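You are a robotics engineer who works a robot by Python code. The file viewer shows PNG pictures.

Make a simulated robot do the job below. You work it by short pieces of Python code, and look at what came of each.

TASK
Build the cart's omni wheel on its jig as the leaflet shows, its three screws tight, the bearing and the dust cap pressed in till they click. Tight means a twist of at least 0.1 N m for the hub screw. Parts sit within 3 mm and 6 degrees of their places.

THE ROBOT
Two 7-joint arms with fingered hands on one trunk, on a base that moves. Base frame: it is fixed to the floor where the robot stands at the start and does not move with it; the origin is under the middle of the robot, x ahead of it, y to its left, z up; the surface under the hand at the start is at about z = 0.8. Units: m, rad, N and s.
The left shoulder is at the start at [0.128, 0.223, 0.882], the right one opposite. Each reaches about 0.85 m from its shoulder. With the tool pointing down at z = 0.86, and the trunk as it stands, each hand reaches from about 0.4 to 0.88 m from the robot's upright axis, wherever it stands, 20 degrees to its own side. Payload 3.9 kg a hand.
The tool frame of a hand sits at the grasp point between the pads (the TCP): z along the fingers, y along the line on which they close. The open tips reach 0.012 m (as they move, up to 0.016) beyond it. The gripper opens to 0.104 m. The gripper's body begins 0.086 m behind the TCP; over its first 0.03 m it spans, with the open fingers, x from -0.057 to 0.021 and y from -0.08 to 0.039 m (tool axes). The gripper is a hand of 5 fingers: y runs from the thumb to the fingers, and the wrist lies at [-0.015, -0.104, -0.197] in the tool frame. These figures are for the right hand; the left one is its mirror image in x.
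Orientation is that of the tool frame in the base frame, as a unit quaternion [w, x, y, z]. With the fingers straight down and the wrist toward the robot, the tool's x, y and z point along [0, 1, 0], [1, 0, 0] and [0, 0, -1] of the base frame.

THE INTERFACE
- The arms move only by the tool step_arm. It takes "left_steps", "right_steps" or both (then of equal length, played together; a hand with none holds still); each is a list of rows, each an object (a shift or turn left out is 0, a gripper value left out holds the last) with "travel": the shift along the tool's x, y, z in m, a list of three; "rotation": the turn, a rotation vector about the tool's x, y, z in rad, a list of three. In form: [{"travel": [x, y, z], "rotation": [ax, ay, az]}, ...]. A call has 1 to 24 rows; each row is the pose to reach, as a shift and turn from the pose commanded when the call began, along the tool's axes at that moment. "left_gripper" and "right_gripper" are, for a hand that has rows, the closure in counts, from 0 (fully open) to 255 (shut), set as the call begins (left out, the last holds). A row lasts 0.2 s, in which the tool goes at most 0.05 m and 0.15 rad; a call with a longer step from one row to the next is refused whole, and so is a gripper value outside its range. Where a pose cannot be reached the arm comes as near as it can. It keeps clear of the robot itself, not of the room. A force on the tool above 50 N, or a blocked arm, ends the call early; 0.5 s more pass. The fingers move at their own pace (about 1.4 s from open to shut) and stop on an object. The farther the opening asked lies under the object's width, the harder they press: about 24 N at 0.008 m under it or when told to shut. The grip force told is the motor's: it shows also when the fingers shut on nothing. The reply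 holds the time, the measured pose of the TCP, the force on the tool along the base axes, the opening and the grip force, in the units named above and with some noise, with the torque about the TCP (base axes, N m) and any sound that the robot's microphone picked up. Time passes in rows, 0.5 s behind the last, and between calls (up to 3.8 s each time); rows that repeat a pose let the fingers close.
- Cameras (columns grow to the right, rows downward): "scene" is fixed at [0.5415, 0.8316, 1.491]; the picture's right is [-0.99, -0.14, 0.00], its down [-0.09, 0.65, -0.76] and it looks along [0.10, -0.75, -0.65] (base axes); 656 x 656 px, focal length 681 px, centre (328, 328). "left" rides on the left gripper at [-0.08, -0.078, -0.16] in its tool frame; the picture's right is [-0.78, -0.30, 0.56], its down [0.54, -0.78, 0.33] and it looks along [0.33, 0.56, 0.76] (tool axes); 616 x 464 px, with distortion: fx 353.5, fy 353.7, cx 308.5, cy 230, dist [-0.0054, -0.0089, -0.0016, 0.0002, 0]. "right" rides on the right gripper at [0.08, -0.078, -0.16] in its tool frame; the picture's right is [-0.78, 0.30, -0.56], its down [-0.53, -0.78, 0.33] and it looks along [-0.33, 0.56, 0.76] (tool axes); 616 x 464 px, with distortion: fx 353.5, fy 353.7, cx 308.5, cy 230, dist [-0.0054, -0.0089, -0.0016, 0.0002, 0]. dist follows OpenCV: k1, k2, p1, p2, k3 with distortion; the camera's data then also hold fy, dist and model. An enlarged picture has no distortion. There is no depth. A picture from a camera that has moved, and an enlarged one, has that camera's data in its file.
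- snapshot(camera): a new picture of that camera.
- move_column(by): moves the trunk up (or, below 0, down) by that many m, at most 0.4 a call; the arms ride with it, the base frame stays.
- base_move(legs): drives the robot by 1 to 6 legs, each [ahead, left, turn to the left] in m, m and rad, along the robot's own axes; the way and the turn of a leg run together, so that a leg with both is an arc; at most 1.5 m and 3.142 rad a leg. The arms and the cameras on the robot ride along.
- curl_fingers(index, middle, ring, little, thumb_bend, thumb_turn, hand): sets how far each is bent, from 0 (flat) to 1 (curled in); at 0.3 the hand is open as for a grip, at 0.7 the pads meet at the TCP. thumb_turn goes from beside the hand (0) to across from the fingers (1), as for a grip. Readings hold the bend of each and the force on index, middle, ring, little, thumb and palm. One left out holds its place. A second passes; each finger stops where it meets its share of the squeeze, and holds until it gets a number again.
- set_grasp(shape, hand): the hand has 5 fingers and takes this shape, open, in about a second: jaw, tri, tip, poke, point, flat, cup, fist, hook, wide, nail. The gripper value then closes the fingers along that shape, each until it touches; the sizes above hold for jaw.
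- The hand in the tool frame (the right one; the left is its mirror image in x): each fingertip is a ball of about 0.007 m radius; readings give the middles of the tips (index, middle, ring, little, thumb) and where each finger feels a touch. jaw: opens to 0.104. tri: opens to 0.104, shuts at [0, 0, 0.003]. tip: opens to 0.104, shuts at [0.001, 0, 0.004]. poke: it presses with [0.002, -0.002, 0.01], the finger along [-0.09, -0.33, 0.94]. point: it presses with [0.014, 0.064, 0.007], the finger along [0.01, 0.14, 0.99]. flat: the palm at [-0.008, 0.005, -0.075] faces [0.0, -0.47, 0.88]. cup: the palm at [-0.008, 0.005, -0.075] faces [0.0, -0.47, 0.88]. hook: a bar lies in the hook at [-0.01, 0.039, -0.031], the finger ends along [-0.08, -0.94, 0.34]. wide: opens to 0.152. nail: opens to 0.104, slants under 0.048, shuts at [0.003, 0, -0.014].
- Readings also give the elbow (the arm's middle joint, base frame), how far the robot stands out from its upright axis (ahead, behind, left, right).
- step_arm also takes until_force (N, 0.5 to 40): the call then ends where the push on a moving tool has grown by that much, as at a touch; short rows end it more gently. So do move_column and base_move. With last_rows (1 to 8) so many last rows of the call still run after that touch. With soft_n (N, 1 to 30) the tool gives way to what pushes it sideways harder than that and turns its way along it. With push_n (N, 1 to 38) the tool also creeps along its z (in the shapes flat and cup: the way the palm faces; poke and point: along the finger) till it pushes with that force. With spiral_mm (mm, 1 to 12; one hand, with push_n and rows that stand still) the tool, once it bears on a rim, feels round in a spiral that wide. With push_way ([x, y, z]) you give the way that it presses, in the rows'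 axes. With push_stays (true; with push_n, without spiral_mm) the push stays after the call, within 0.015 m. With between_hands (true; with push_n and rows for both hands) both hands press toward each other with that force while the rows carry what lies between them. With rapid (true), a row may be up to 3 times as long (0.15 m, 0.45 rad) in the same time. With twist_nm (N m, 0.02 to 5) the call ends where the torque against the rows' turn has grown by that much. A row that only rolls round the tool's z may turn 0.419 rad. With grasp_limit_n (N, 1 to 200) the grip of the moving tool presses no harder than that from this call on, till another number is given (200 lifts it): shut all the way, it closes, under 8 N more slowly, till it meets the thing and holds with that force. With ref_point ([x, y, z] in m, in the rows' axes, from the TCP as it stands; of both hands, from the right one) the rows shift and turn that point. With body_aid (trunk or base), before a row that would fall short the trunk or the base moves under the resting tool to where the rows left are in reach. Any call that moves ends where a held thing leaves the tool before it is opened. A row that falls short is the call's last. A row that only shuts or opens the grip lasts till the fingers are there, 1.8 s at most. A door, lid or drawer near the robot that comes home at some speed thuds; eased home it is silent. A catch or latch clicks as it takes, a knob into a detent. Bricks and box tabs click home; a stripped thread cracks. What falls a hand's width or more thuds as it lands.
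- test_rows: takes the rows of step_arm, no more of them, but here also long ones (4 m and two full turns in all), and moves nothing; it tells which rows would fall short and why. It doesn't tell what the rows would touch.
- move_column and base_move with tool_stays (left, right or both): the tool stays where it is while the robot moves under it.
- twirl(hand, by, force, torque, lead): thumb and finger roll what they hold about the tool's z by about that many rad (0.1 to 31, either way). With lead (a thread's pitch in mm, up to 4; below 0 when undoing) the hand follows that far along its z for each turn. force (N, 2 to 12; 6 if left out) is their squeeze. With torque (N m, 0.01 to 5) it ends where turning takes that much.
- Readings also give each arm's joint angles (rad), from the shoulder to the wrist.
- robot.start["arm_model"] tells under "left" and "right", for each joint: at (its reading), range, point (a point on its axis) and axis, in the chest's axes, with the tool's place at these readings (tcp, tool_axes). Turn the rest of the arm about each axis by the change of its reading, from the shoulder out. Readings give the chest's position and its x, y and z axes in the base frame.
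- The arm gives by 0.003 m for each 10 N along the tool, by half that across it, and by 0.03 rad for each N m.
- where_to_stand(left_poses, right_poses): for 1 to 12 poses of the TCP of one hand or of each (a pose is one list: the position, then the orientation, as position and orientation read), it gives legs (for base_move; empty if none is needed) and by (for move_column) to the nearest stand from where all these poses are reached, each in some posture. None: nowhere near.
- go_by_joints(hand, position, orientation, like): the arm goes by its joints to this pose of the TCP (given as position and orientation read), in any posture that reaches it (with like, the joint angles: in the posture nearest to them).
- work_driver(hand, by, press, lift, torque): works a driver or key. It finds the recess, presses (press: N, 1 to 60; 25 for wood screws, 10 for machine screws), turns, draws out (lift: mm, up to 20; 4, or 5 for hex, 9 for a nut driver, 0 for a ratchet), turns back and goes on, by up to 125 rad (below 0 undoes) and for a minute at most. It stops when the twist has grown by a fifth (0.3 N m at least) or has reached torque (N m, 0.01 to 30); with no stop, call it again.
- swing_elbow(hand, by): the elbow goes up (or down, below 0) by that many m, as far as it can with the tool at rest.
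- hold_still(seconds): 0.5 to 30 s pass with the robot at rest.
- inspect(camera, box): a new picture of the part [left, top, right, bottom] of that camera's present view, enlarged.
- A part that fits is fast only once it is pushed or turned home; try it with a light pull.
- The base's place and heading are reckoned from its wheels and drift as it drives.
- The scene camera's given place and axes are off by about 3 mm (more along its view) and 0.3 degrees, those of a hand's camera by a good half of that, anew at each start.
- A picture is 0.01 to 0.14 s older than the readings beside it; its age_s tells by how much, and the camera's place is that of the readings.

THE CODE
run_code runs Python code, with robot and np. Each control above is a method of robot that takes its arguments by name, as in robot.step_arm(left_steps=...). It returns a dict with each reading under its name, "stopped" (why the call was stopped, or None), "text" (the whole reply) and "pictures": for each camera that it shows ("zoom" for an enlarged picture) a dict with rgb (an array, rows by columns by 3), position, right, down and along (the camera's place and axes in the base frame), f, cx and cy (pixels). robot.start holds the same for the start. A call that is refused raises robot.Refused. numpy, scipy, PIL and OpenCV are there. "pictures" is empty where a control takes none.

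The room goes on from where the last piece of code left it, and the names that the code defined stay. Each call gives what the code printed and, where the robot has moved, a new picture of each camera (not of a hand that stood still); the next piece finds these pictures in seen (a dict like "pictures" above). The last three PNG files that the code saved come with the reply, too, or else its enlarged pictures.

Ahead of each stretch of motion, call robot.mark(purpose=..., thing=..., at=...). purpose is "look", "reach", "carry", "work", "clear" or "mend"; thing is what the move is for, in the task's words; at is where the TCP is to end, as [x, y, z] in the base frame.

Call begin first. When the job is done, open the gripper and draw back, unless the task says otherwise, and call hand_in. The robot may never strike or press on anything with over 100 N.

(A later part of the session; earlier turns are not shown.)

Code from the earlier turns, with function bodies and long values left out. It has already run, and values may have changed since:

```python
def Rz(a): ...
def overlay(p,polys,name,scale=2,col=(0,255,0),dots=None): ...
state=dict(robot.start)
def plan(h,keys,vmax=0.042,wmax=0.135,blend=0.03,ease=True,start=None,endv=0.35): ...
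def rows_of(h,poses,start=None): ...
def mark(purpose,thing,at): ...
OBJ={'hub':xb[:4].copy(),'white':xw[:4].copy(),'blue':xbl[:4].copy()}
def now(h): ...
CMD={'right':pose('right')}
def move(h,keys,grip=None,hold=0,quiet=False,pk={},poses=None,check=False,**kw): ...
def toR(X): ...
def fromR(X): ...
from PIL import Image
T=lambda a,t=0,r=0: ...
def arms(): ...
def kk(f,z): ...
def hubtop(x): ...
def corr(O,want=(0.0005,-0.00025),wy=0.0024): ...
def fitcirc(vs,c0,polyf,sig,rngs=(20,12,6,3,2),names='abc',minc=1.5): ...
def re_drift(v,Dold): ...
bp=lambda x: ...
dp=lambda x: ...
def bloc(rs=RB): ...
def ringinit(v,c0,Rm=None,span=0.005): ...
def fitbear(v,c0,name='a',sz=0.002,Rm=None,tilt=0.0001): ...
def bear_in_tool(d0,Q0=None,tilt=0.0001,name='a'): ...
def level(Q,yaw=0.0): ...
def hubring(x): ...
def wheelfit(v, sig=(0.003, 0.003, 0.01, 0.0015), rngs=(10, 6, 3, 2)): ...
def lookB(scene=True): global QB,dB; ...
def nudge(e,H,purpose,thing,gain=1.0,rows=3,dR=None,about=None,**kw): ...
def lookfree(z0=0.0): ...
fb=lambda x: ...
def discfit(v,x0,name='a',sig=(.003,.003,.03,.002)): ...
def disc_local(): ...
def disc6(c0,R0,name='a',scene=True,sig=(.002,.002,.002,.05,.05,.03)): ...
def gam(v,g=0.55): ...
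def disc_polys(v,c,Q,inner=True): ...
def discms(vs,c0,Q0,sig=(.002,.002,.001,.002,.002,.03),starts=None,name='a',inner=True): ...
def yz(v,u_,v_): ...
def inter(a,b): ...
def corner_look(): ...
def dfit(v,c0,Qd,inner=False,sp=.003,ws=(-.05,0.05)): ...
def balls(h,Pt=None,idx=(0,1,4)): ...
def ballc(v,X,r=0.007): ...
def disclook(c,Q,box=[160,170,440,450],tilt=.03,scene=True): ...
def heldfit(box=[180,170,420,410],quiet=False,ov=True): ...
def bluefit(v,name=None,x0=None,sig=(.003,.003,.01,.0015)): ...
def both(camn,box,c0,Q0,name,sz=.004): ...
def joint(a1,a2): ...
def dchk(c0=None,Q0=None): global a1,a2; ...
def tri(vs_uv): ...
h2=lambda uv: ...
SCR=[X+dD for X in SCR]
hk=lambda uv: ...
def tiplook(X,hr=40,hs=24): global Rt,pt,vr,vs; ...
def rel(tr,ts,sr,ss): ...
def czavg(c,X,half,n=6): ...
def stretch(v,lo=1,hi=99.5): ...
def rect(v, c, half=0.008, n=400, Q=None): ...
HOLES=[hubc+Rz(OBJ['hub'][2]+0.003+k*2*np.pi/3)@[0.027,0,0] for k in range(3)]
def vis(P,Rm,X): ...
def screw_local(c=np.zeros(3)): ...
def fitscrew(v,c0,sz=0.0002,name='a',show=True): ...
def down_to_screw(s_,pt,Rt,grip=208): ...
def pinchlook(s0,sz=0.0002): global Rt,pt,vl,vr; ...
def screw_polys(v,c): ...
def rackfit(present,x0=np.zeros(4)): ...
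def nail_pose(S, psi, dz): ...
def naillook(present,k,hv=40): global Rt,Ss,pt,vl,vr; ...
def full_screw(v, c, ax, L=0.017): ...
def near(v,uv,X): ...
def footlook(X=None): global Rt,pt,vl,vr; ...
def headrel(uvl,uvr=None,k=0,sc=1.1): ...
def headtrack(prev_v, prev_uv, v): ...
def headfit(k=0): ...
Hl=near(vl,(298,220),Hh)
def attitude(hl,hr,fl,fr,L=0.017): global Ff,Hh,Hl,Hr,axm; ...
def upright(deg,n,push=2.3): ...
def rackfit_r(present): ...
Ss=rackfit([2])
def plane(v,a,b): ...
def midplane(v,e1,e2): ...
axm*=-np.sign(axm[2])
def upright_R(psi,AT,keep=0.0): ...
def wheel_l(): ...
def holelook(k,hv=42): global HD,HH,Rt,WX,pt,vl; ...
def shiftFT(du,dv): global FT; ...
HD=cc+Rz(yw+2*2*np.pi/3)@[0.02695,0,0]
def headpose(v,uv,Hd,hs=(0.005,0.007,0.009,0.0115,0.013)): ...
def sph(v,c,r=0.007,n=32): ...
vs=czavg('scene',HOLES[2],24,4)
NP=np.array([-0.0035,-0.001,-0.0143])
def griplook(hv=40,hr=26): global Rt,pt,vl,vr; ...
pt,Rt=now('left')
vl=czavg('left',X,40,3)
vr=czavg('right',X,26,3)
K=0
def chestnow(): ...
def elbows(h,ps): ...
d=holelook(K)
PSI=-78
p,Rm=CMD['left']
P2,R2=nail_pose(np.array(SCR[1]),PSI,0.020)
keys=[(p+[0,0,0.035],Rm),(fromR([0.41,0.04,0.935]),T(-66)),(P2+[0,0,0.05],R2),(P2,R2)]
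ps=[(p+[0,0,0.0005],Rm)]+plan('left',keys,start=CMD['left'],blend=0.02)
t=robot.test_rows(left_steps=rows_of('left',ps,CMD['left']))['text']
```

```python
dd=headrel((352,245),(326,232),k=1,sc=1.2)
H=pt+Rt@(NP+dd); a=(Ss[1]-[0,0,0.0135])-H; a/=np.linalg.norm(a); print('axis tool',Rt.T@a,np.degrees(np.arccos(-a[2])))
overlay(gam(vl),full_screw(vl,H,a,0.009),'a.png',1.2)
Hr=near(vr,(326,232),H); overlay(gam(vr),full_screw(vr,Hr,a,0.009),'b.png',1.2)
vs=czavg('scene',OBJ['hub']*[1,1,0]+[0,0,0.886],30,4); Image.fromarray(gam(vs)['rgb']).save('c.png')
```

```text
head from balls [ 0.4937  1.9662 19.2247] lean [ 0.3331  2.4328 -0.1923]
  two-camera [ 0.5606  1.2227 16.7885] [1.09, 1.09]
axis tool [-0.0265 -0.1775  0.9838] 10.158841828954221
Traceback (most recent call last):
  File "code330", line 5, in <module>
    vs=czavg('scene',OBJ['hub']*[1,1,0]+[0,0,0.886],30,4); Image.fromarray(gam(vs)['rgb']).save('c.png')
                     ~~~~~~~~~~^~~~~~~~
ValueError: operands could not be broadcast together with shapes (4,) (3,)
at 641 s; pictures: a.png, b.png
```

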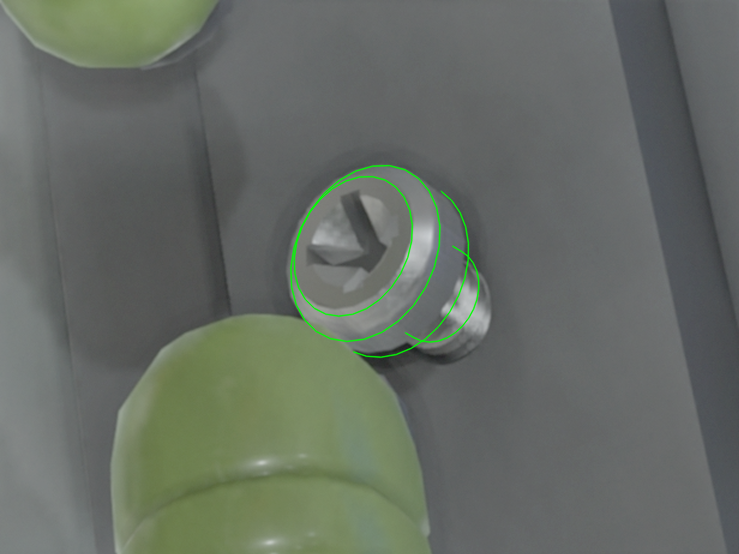

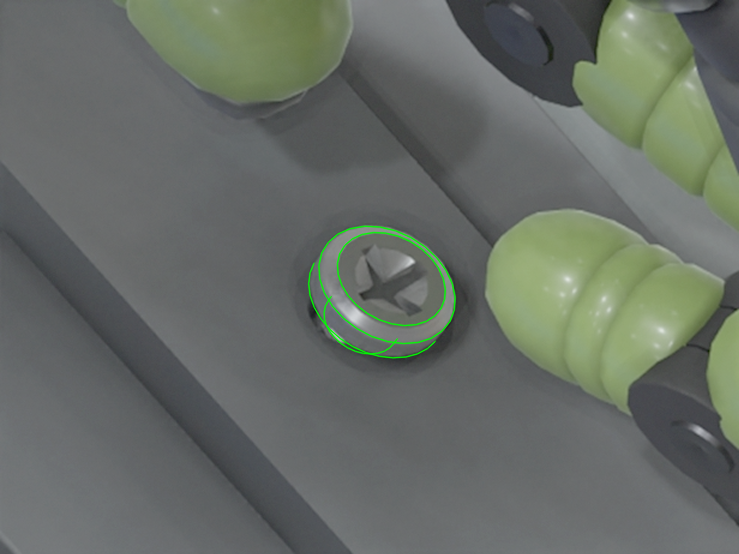

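```python
p,Rm=CMD['left']; print(p); d=Rm@np.array([0.0,0.0007,0.0141])
r=move('left',None,poses=[(p+d*s,Rm) for s in (0.3,0.65,0.9,1.0)],until_force=3)
naillook([],1)
```

```text
[ 0.6967 -0.3368  0.825 ]
t=641.9 stop= p=[ 0.696  -0.3381  0.8107] F=[1.2, 0.8, -0.3] T=[0.01, 0.0, 0.04] w=0.018 gf=0.1 ff=[0.0, 0.0, 0.0, 0.0, 0.0, 0.1]
   | right_touch: [[0.0047, 0.022, 0.004], [-0.0103, 0.0207, 0.0045], -, -, [0.0014, -0.0195, 0.0034]]
   | stops so far: 1
rack (255, array([-0.002 , -0.0009,  0.0011,  0.0049]))
hole axis at head-top height, from the balls (tool, mm) [-1.1713 -2.3604  5.3999] tips [-0.0026, 0.0151, -0.0124] [-0.0018, -0.0173, -0.0149]
at 642 s; pictures: scene, left, c.png, a.png, b.png
```

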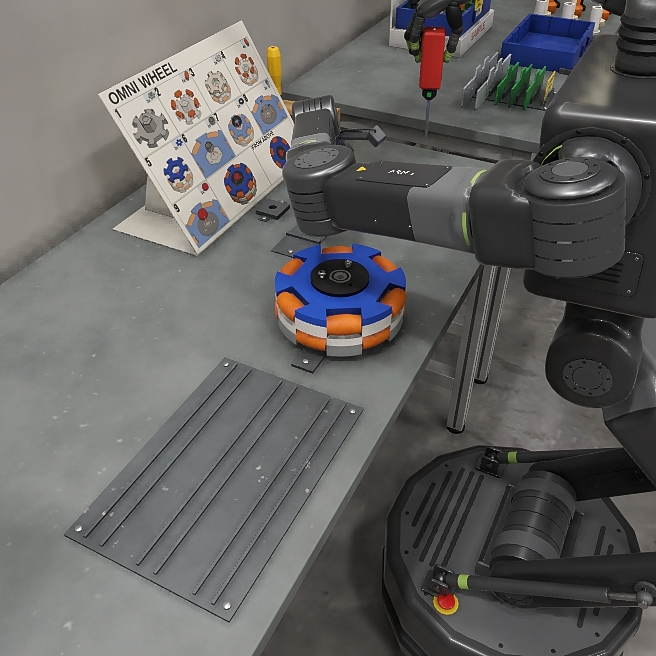

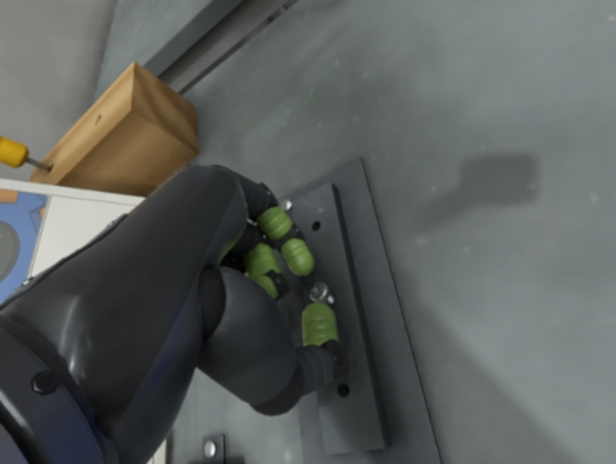

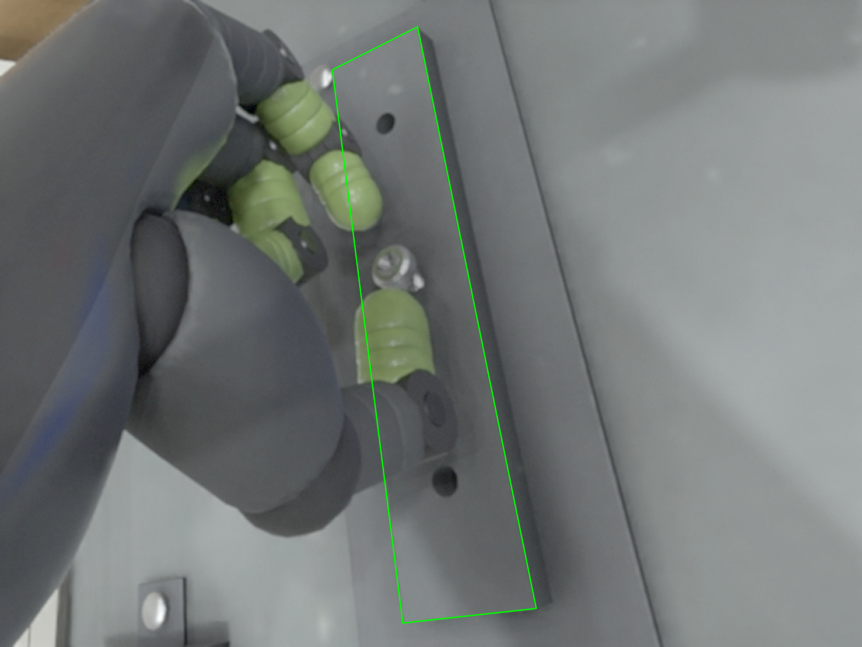

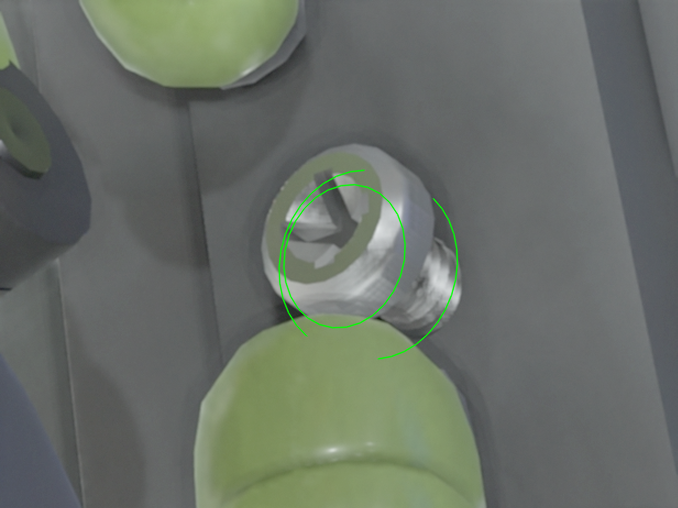

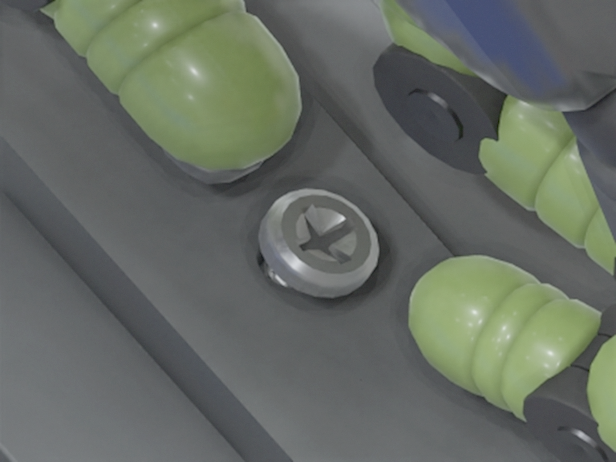

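```python
p,Rm=CMD['left']; d=Rm@np.array([-0.0011,-0.0007,-0.0002])
r=move('left',None,poses=[(p+d,Rm)])
naillook([],1)
```

```text
t=642.5 stop= p=[ 0.6953 -0.3357  0.8117] F=[0.1, 0.0, 0.3] T=[0.02, -0.02, 0.0] w=0.018 gf=0.1 ff=[0.0, 0.0, 0.0, 0.1, 0.0, 0.1]
   | right_touch: [[0.0063, 0.0224, 0.0045], [-0.0101, 0.0215, 0.0047], -, -, [0.0016, -0.0195, 0.0038]]
   | stops so far: 1
rack (241, array([-0.0017, -0.0003,  0.0016,  0.0077]))
hole axis at head-top height, from the balls (tool, mm) [-0.3187 -0.7278  5.8814] tips [-0.0026, 0.0151, -0.0124] [-0.0018, -0.0173, -0.0149]
at 642 s; pictures: scene, c.png, a.png, b.png
```

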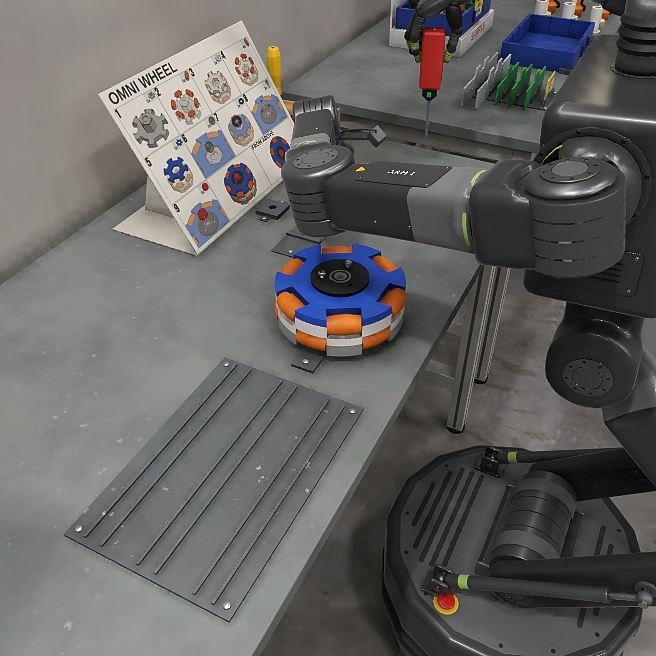

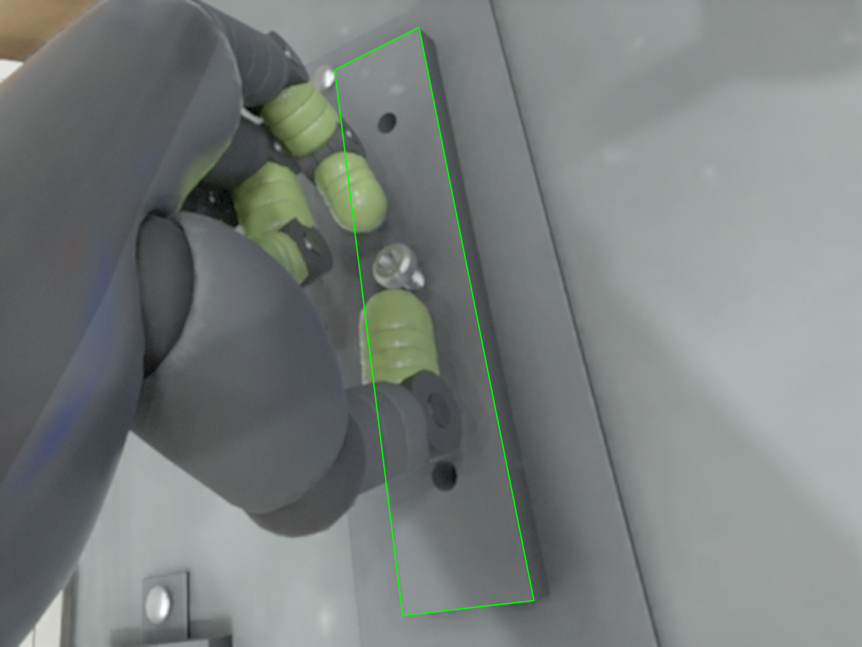

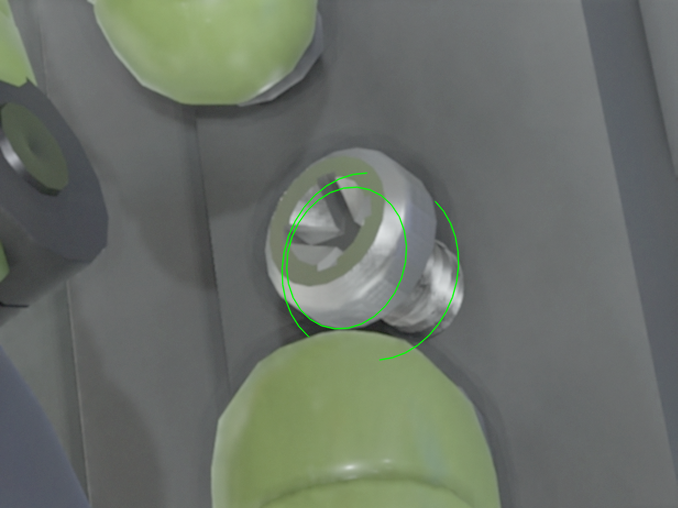

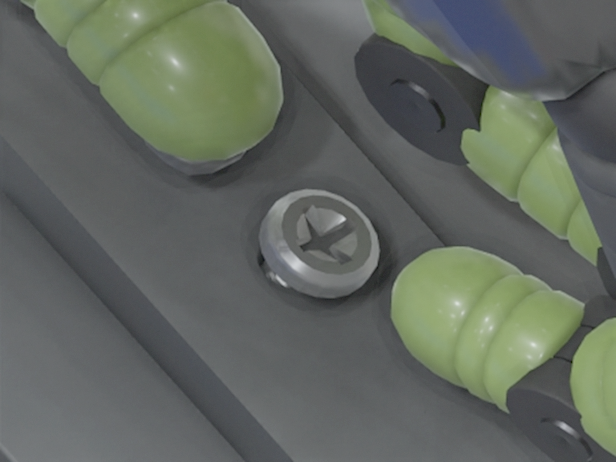

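```python
p,Rm=CMD['left']; d=Rm@np.array([-0.0001,0,0.0004])
r=move('left',None,poses=[(p+d,Rm)]*5,grip=255,grasp_limit_n=4)
griplook()
```

```text
t=644.2 stop= p=[ 0.6948 -0.3361  0.8117] F=[-0.3, 0.2, 1.3] T=[0.02, -0.03, -0.03] w=0.005 gf=2.7 ff=[3.2, 0.0, 0.0, 0.1, 3.2, 0.0]
   | left_mean force: [-0.16, -0.11, 1.04]
   | left_touch: [[-0.0033, 0.003, -0.0083], -, -, -, [-0.0034, -0.0083, -0.0082]]
   | right_touch: [[0.0058, 0.0221, 0.0042], [-0.0102, 0.0208, 0.0048], -, -, [0.0006, -0.0194, 0.0027]]
   | stops so far: 1
[-0.0039, 0.0079, -0.0143] [-0.0018, -0.0134, -0.0156] [[-0.0033, 0.003, -0.0083], None, None, None, [-0.0034, -0.0083, -0.0082]]
at 644 s; pictures: scene, left, a.png, b.png
```

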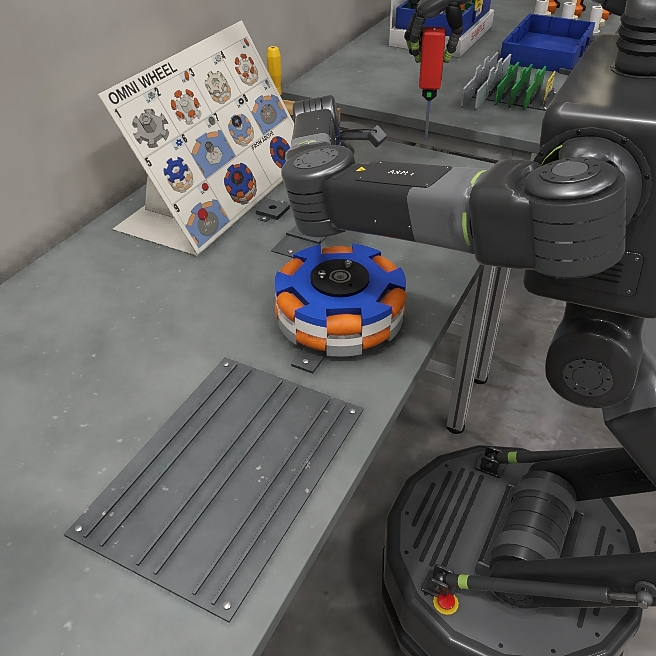

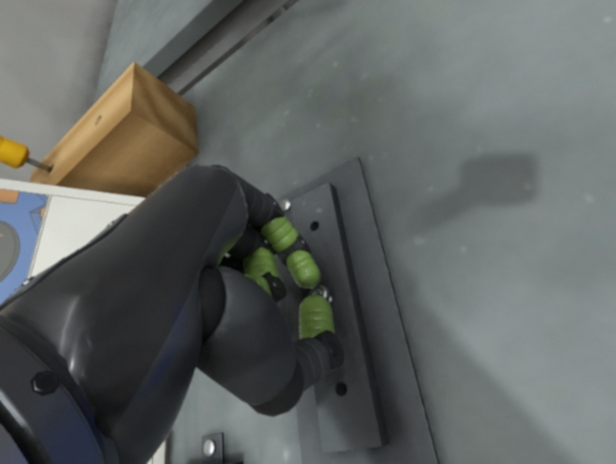

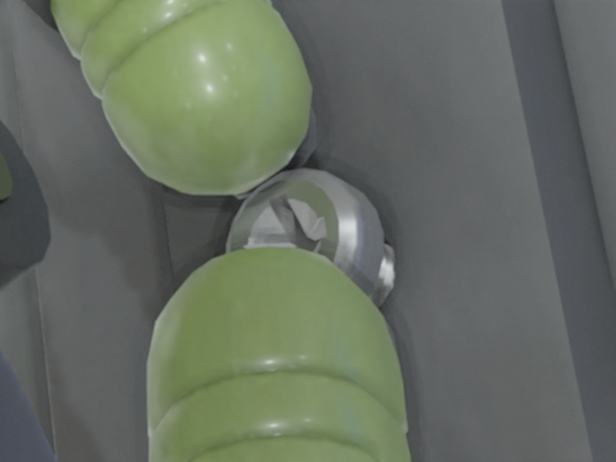

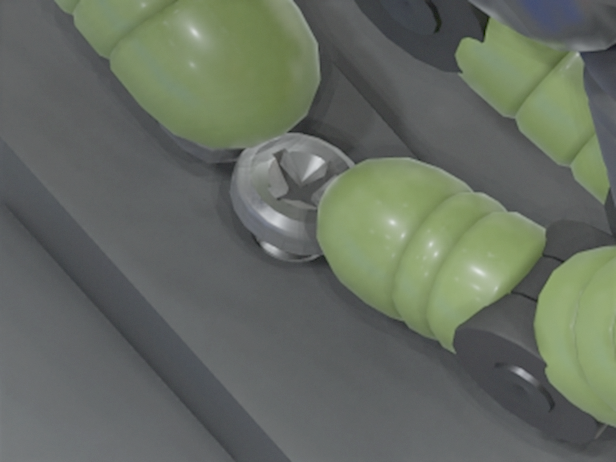

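```python
p,Rm=CMD['left']
mark('carry','third screw to its hole',HOLES[1]+[0,0,0.002])
r=move('left',None,poses=[(p+Rm@np.array(x)*1e-3,Rm) for x in ((0,0,-1),(0,0,-2.5),(0,0,-4.5))])
griplook()
```

```text
t=645.2 stop= p=[ 0.696  -0.3356  0.8152] F=[-1.2, -0.7, 0.7] T=[0.02, -0.01, -0.02] w=0.0044 gf=3.2 ff=[2.8, 0.1, 0.0, 0.0, 2.2, 0.1]
   | left_touch: [[-0.0032, 0.0031, -0.0064], -, -, -, [-0.0026, -0.0083, -0.0082]]
   | right_touch: [[0.0056, 0.0224, 0.0042], [-0.0105, 0.0213, 0.0048], -, -, [-0.0001, -0.0203, 0.003]]
   | stops so far: 1
[-0.0039, 0.0079, -0.0143] [-0.0018, -0.0134, -0.0156] [[-0.0032, 0.0031, -0.0064], None, None, None, [-0.0026, -0.0083, -0.0082]]
at 645 s; pictures: scene, left, a.png, b.png
```

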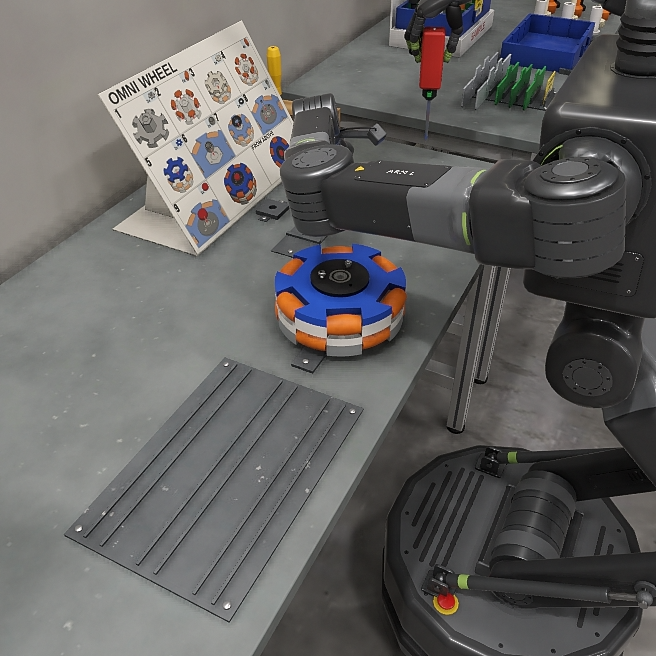

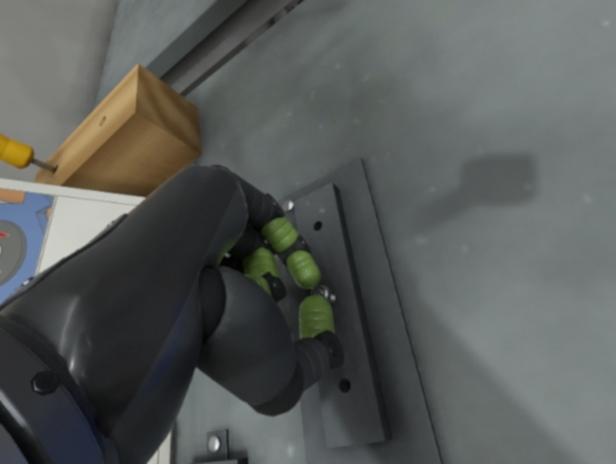

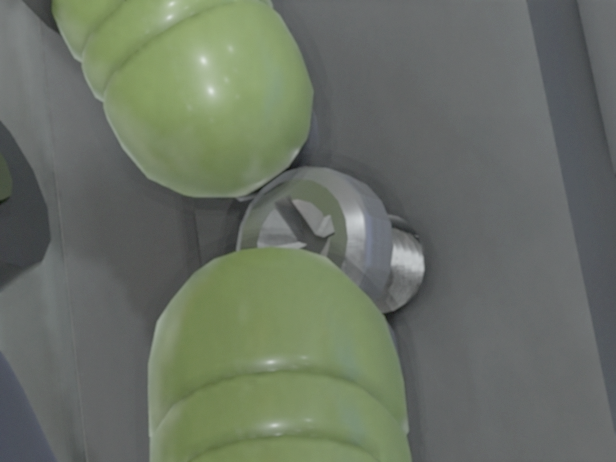

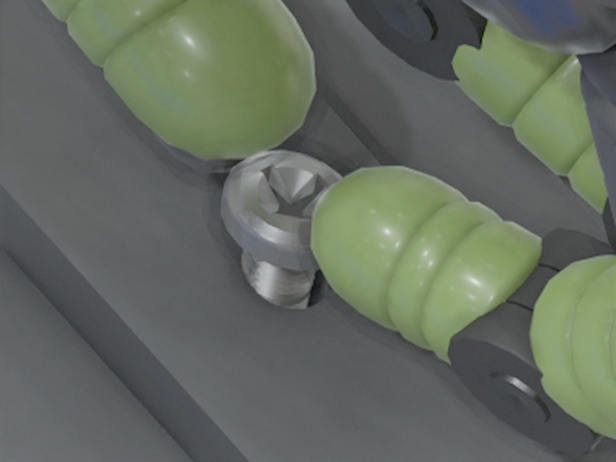

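```python
p,Rm=CMD['left']
r=move('left',None,poses=[(p+Rm@np.array(x)*1e-3,Rm) for x in ((0,0.2,-3),(0,0.3,-8),(0,0.3,-15),(0,0.3,-21),(0,0.3,-24))])
print(state['left_fingertips'][0],state['left_fingertips'][4],state.get('left_touch'))
pt,Rt=now('left'); X=pt+Rt@(NP+[0,0,0.013]); vl=czavg('left',X,40,3); vr=czavg('right',X,26,3)
Image.fromarray(gam(vl)['rgb']).save('a.png'); Image.fromarray(gam(vr)['rgb']).save('b.png')
```

```text
t=646.5 stop= p=[ 0.6953 -0.3372  0.8402] F=[0.4, 0.0, 0.1] T=[0.01, -0.01, 0.0] w=0.0045 gf=3.1 ff=[2.6, 0.0, 0.1, 0.0, 2.6, 0.0]
   | left_touch: [[-0.0032, 0.0029, -0.0086], -, -, -, [-0.0036, -0.0078, -0.0084]]
   | right_touch: [[0.0048, 0.0223, 0.0047], [-0.0103, 0.0212, 0.0051], -, -, [-0.0002, -0.0202, 0.003]]
   | stops so far: 1
[-0.0039, 0.0079, -0.0143] [-0.0018, -0.0134, -0.0156] [[-0.0032, 0.0029, -0.0086], None, None, None, [-0.0036, -0.0078, -0.0084]]
at 647 s; pictures: scene, left, a.png, b.png
```

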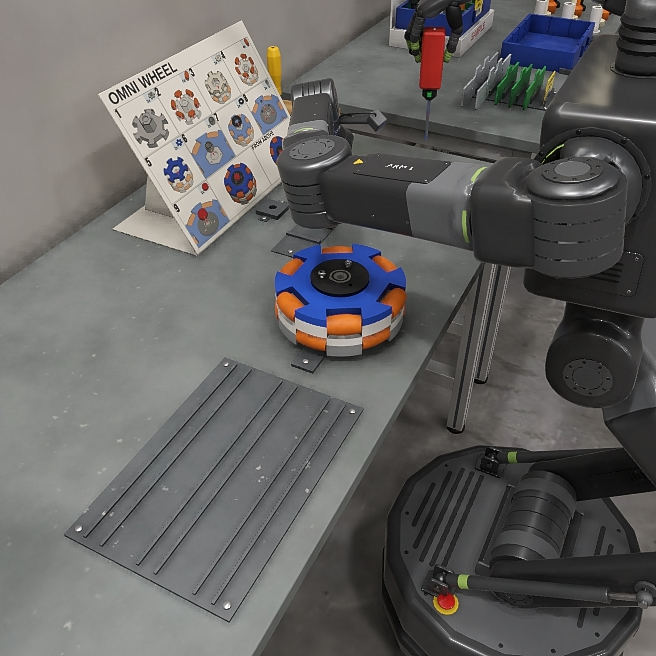

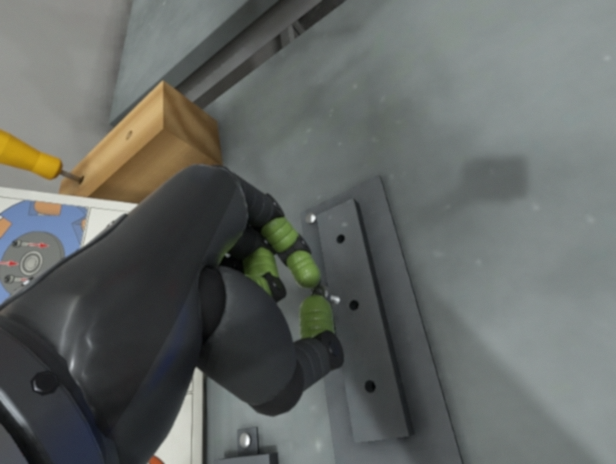

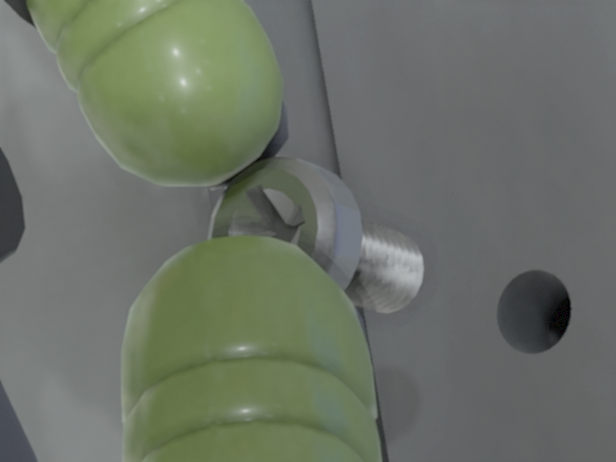

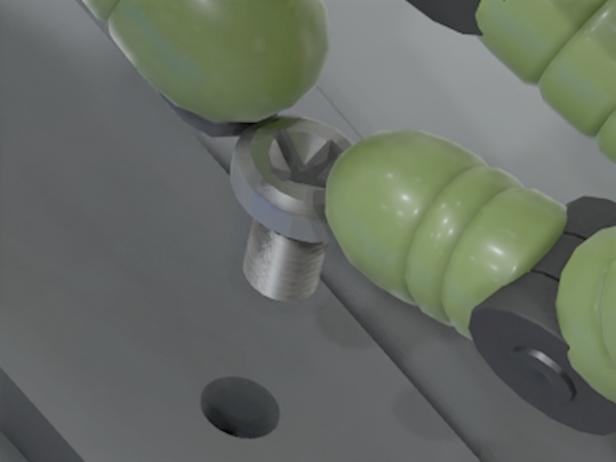

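```python
attitude((265,228),(303,155),(389,270),(281,270))
AT=Rt.T@axm; FT=Rt.T@(Hl-pt)+AT*0.0185; print(FT,AT)
K=1; Rg=T(PSI)
Pg=HOLES[K]+[-0.0015,-0.001,0.006]-Rg@FT; print(toR(Pg))
p,Rm=CMD['left']; pR=toR(p)
keys=[(fromR([pR[0]-0.02,pR[1]+0.05,0.895]),Rg),(fromR([0.38,0.03,0.937]),Rg),(Pg+[0,0,0.022],Rg),(Pg,Rg)]
ps=plan('left',keys,start=CMD['left'],vmax=0.036,blend=0.022); print(len(ps)); print(elbows('left',ps))
print(np.array([toR(P_+R_@FT) for P_,R_ in ps]).round(3))
print(robot.test_rows(left_steps=rows_of('left',ps,CMD['left']))['text'][:200])
```

```text
head [-0.0048 -0.0036 -0.0116] [0.62, 0.62] foot [-0.0048 -0.0032  0.0052] [0.65, 0.65] len 0.01680102290061676 axis tool [0.002  0.0205 0.9998] 1.4458914981359878
[-0.0053 -0.0033  0.0072] [0.002  0.0205 0.9998]
[0.3279 0.1356 0.8995]
14
(array([[0.358, 0.179, 1.066, 0.   ],
       [0.363, 0.208, 1.082, 0.   ],
       [0.364, 0.239, 1.093, 0.   ],
       [0.36 , 0.273, 1.099, 0.   ],
       [0.354, 0.306, 1.105, 0.   ],
       [0.344, 0.338, 1.109, 0.   ],
       [0.33 , 0.368, 1.114, 0.   ],
       [0.313, 0.397, 1.117, 0.   ],
       [0.293, 0.426, 1.12 , 0.   ],
       [0.268, 0.454, 1.118, 0.   ],
       [0.238, 0.48 , 1.116, 0.   ],
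       [0.204, 0.502, 1.114, 0.   ],
       [0.186, 0.512, 1.111, 0.   ],
       [0.186, 0.512, 1.106, 0.   ]]), array([ 1.5198,  1.1618, -1.5302,  2.3335,  1.6209, -0.9128, -0.2381]))
[[ 0.5   -0.192  0.846]
 [ 0.491 -0.17   0.871]
 [ 0.479 -0.145  0.889]
 [ 0.462 -0.116  0.896]
 [ 0.445 -0.087  0.903]
 [ 0.427 -0.057  0.91 ]
 [ 0.41  -0.028  0.916]
 [ 0.392  0.001  0.923]
 [ 0.375  0.031  0.928]
 [ 0.36   0.061  0.925]
 [ 0.344  0.092  0.921]
 [ 0.33   0.123  0.916]
 [ 0.322  0.137  0.904]
 [ 0.322  0.138  0.892]]
every row is in reach
left fingertips at the last pose, as now bent (base frame): [[0.626, 0.039, 0.912], [0.639, 0.049, 0.951], [0.656, 0.05, 0.959], [0.667, 0.049, 0.965], [0.63, 0.059, 0.913]]
at 647 s; pictures: scene, a.png, b.png
```

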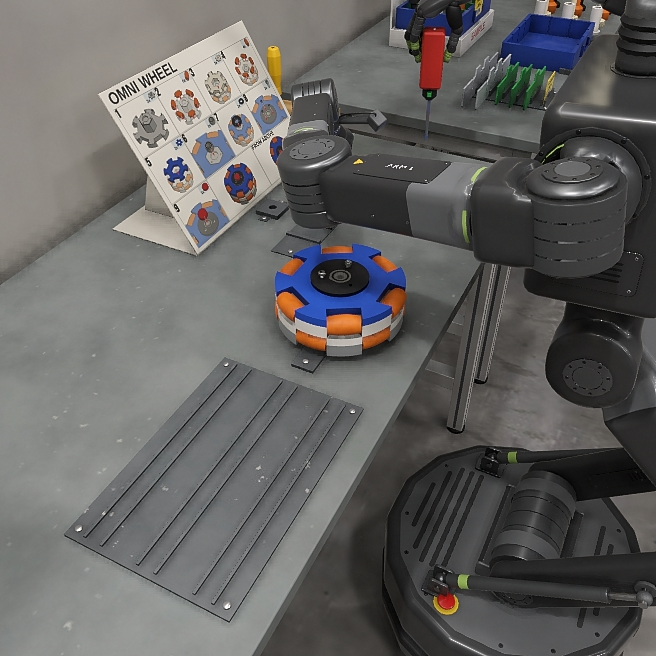

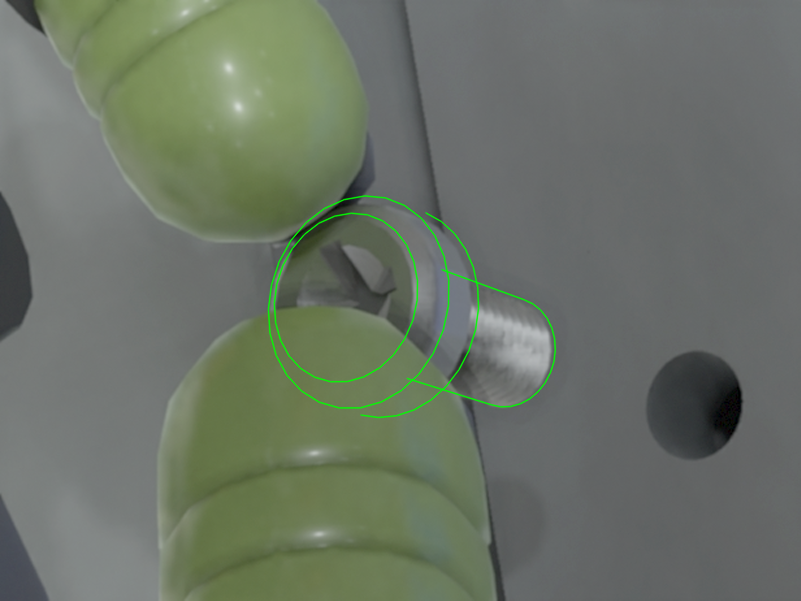

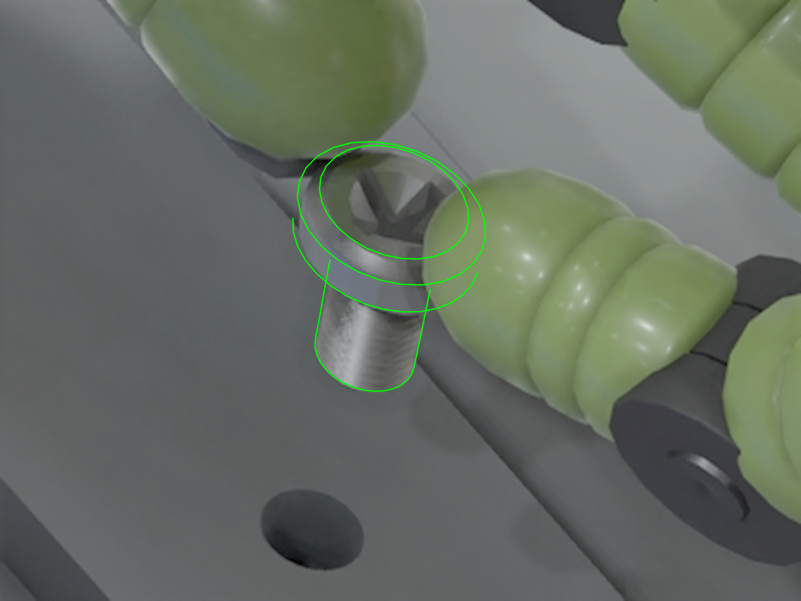

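```python
cl=Rt.T@(vl['position']-pt); hl=Rt.T@(Hl-pt); hl2=cl+(hl-cl)*((-0.0088-cl[2])/(hl[2]-cl[2])); print(hl2)
FT=hl2+AT*0.0185
Pg=HOLES[K]+[-0.0015,-0.001,0.006]-Rg@FT
keys=[(fromR([pR[0]-0.02,pR[1]+0.05,0.895]),Rg),(fromR([0.38,0.03,0.937]),Rg),(Pg+[0,0,0.022],Rg),(Pg,Rg)]
ps=plan('left',keys,start=CMD['left'],vmax=0.036,blend=0.022)
mark('carry','third screw to its hole',Pg-[0,0,0.015])
r=move('left',None,poses=ps,check=True)
print(state['left_fingertips'][0],state['left_fingertips'][4],state.get('left_touch'))
d=holelook(K)
```

```text
[-0.0042 -0.0025 -0.0088]
t=650.3 stop= p=[0.6298 0.0479 0.902 ] F=[-0.7, 0.4, 0.3] T=[0.03, -0.06, 0.0] w=0.0038 gf=3.1 ff=[2.3, 0.0, 0.0, 0.0, 2.4, 0.0]
   | left_touch: [[-0.0032, 0.0027, -0.0073], -, -, -, [-0.0036, -0.0083, -0.007]]
   | right_touch: [[0.0064, 0.0226, 0.004], [-0.0109, 0.0214, 0.004], -, -, [0.0006, -0.0199, 0.003]]
   | stops so far: 1
[-0.0039, 0.0071, -0.0131] [-0.0038, -0.0132, -0.015] [[-0.0032, 0.0027, -0.0073], None, None, None, [-0.0036, -0.0083, -0.007]]
wheel [0.6435 0.0271 0.2096 0.8799] disc-wheel [ 0.6766 -0.1141  5.882 ] dyaw 0.15999237314085413
foot - disc hole (mm) [1.0361 1.6815 6.71  ] hub hole - disc hole [-0.6207  0.1645] axis [ 0.0047 -0.024  -0.9997]
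at 650 s; pictures: scene, left, tmp.png, c.png, a.png
```

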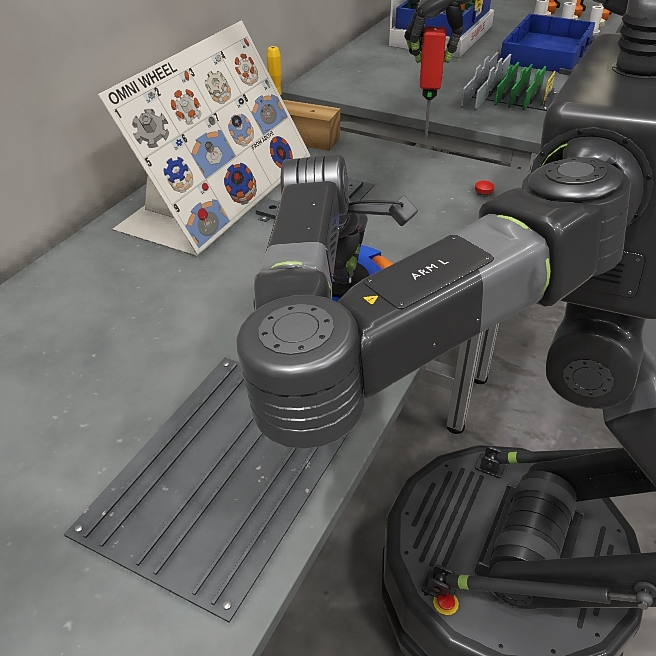

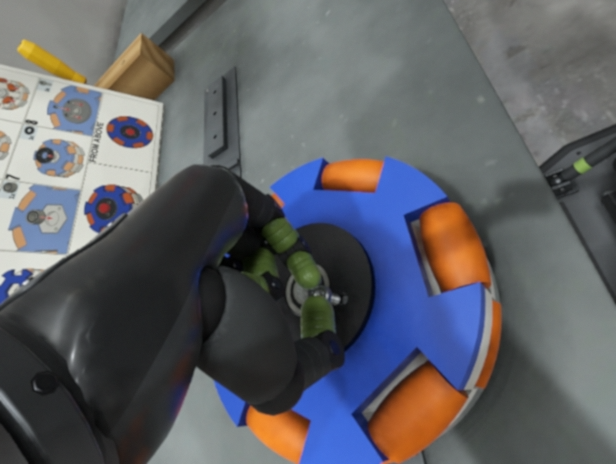

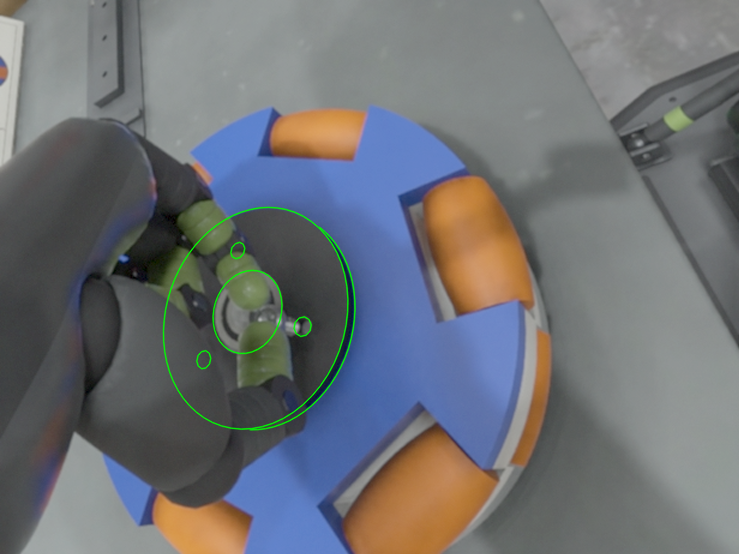

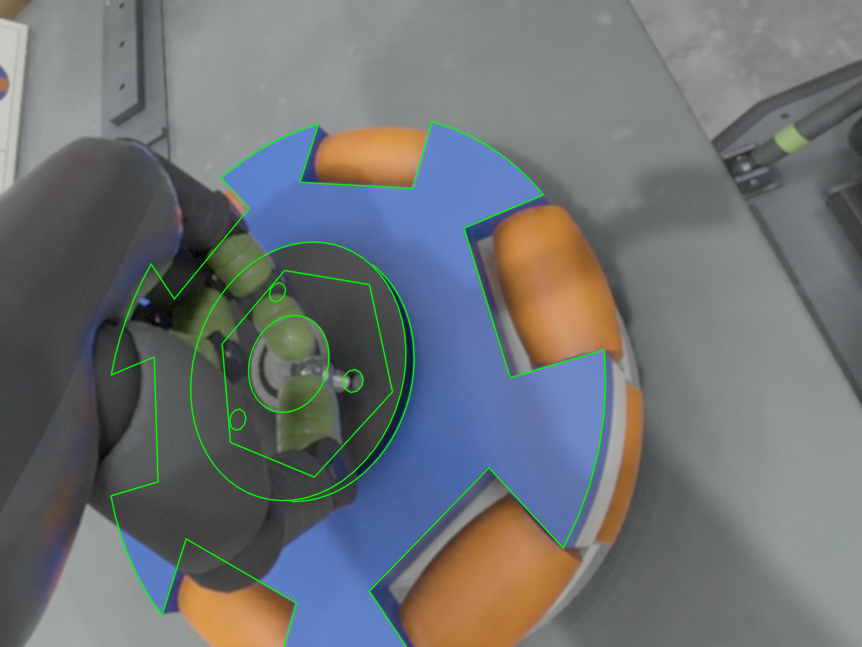

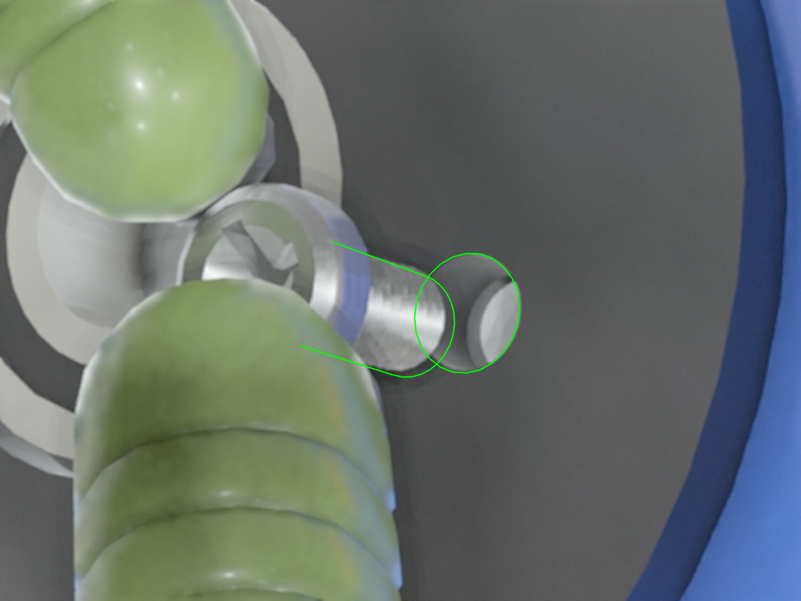

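```python
shiftFT(1,-2)
p,Rm=CMD['left']; d=-(pt+Rt@FT-HD-(HH-HD)*[0.5,0.5,0])+[0,0,0.002]; d[:2]*=0.8; print(d)
r=move('left',None,poses=[(p+d*[a,a,b],Rm) for a,b in ((0.6,0.3),(1,0.7),(1,1))],until_force=1.5)
d=holelook(K)
```

```text
[-0.001  -0.0012 -0.0047]
t=651.2 stop= p=[0.6291 0.0465 0.8958] F=[0.2, -0.3, -0.3] T=[-0.01, 0.02, 0.01] w=0.0038 gf=2.4 ff=[2.4, 0.1, 0.0, 0.1, 2.4, 0.1]
   | left_touch: [[-0.0035, 0.0038, -0.0065], -, -, -, [-0.0032, -0.0074, -0.0067]]
   | right_touch: [[0.0064, 0.0221, 0.0044], [-0.0105, 0.021, 0.0041], -, -, [0.0014, -0.0201, 0.0031]]
   | stops so far: 1
wheel [0.6425 0.0312 0.2204 0.8833] disc-wheel [ 0.5001 -1.4816  5.9042] dyaw 0.5438158314688891
foot - disc hole (mm) [ 0.5424 -2.2805 -2.8955] hub hole - disc hole [-0.3127  1.6557] axis [ 0.0015 -0.0223 -0.9997]
at 651 s; pictures: scene, left, tmp.png, c.png, a.png
```

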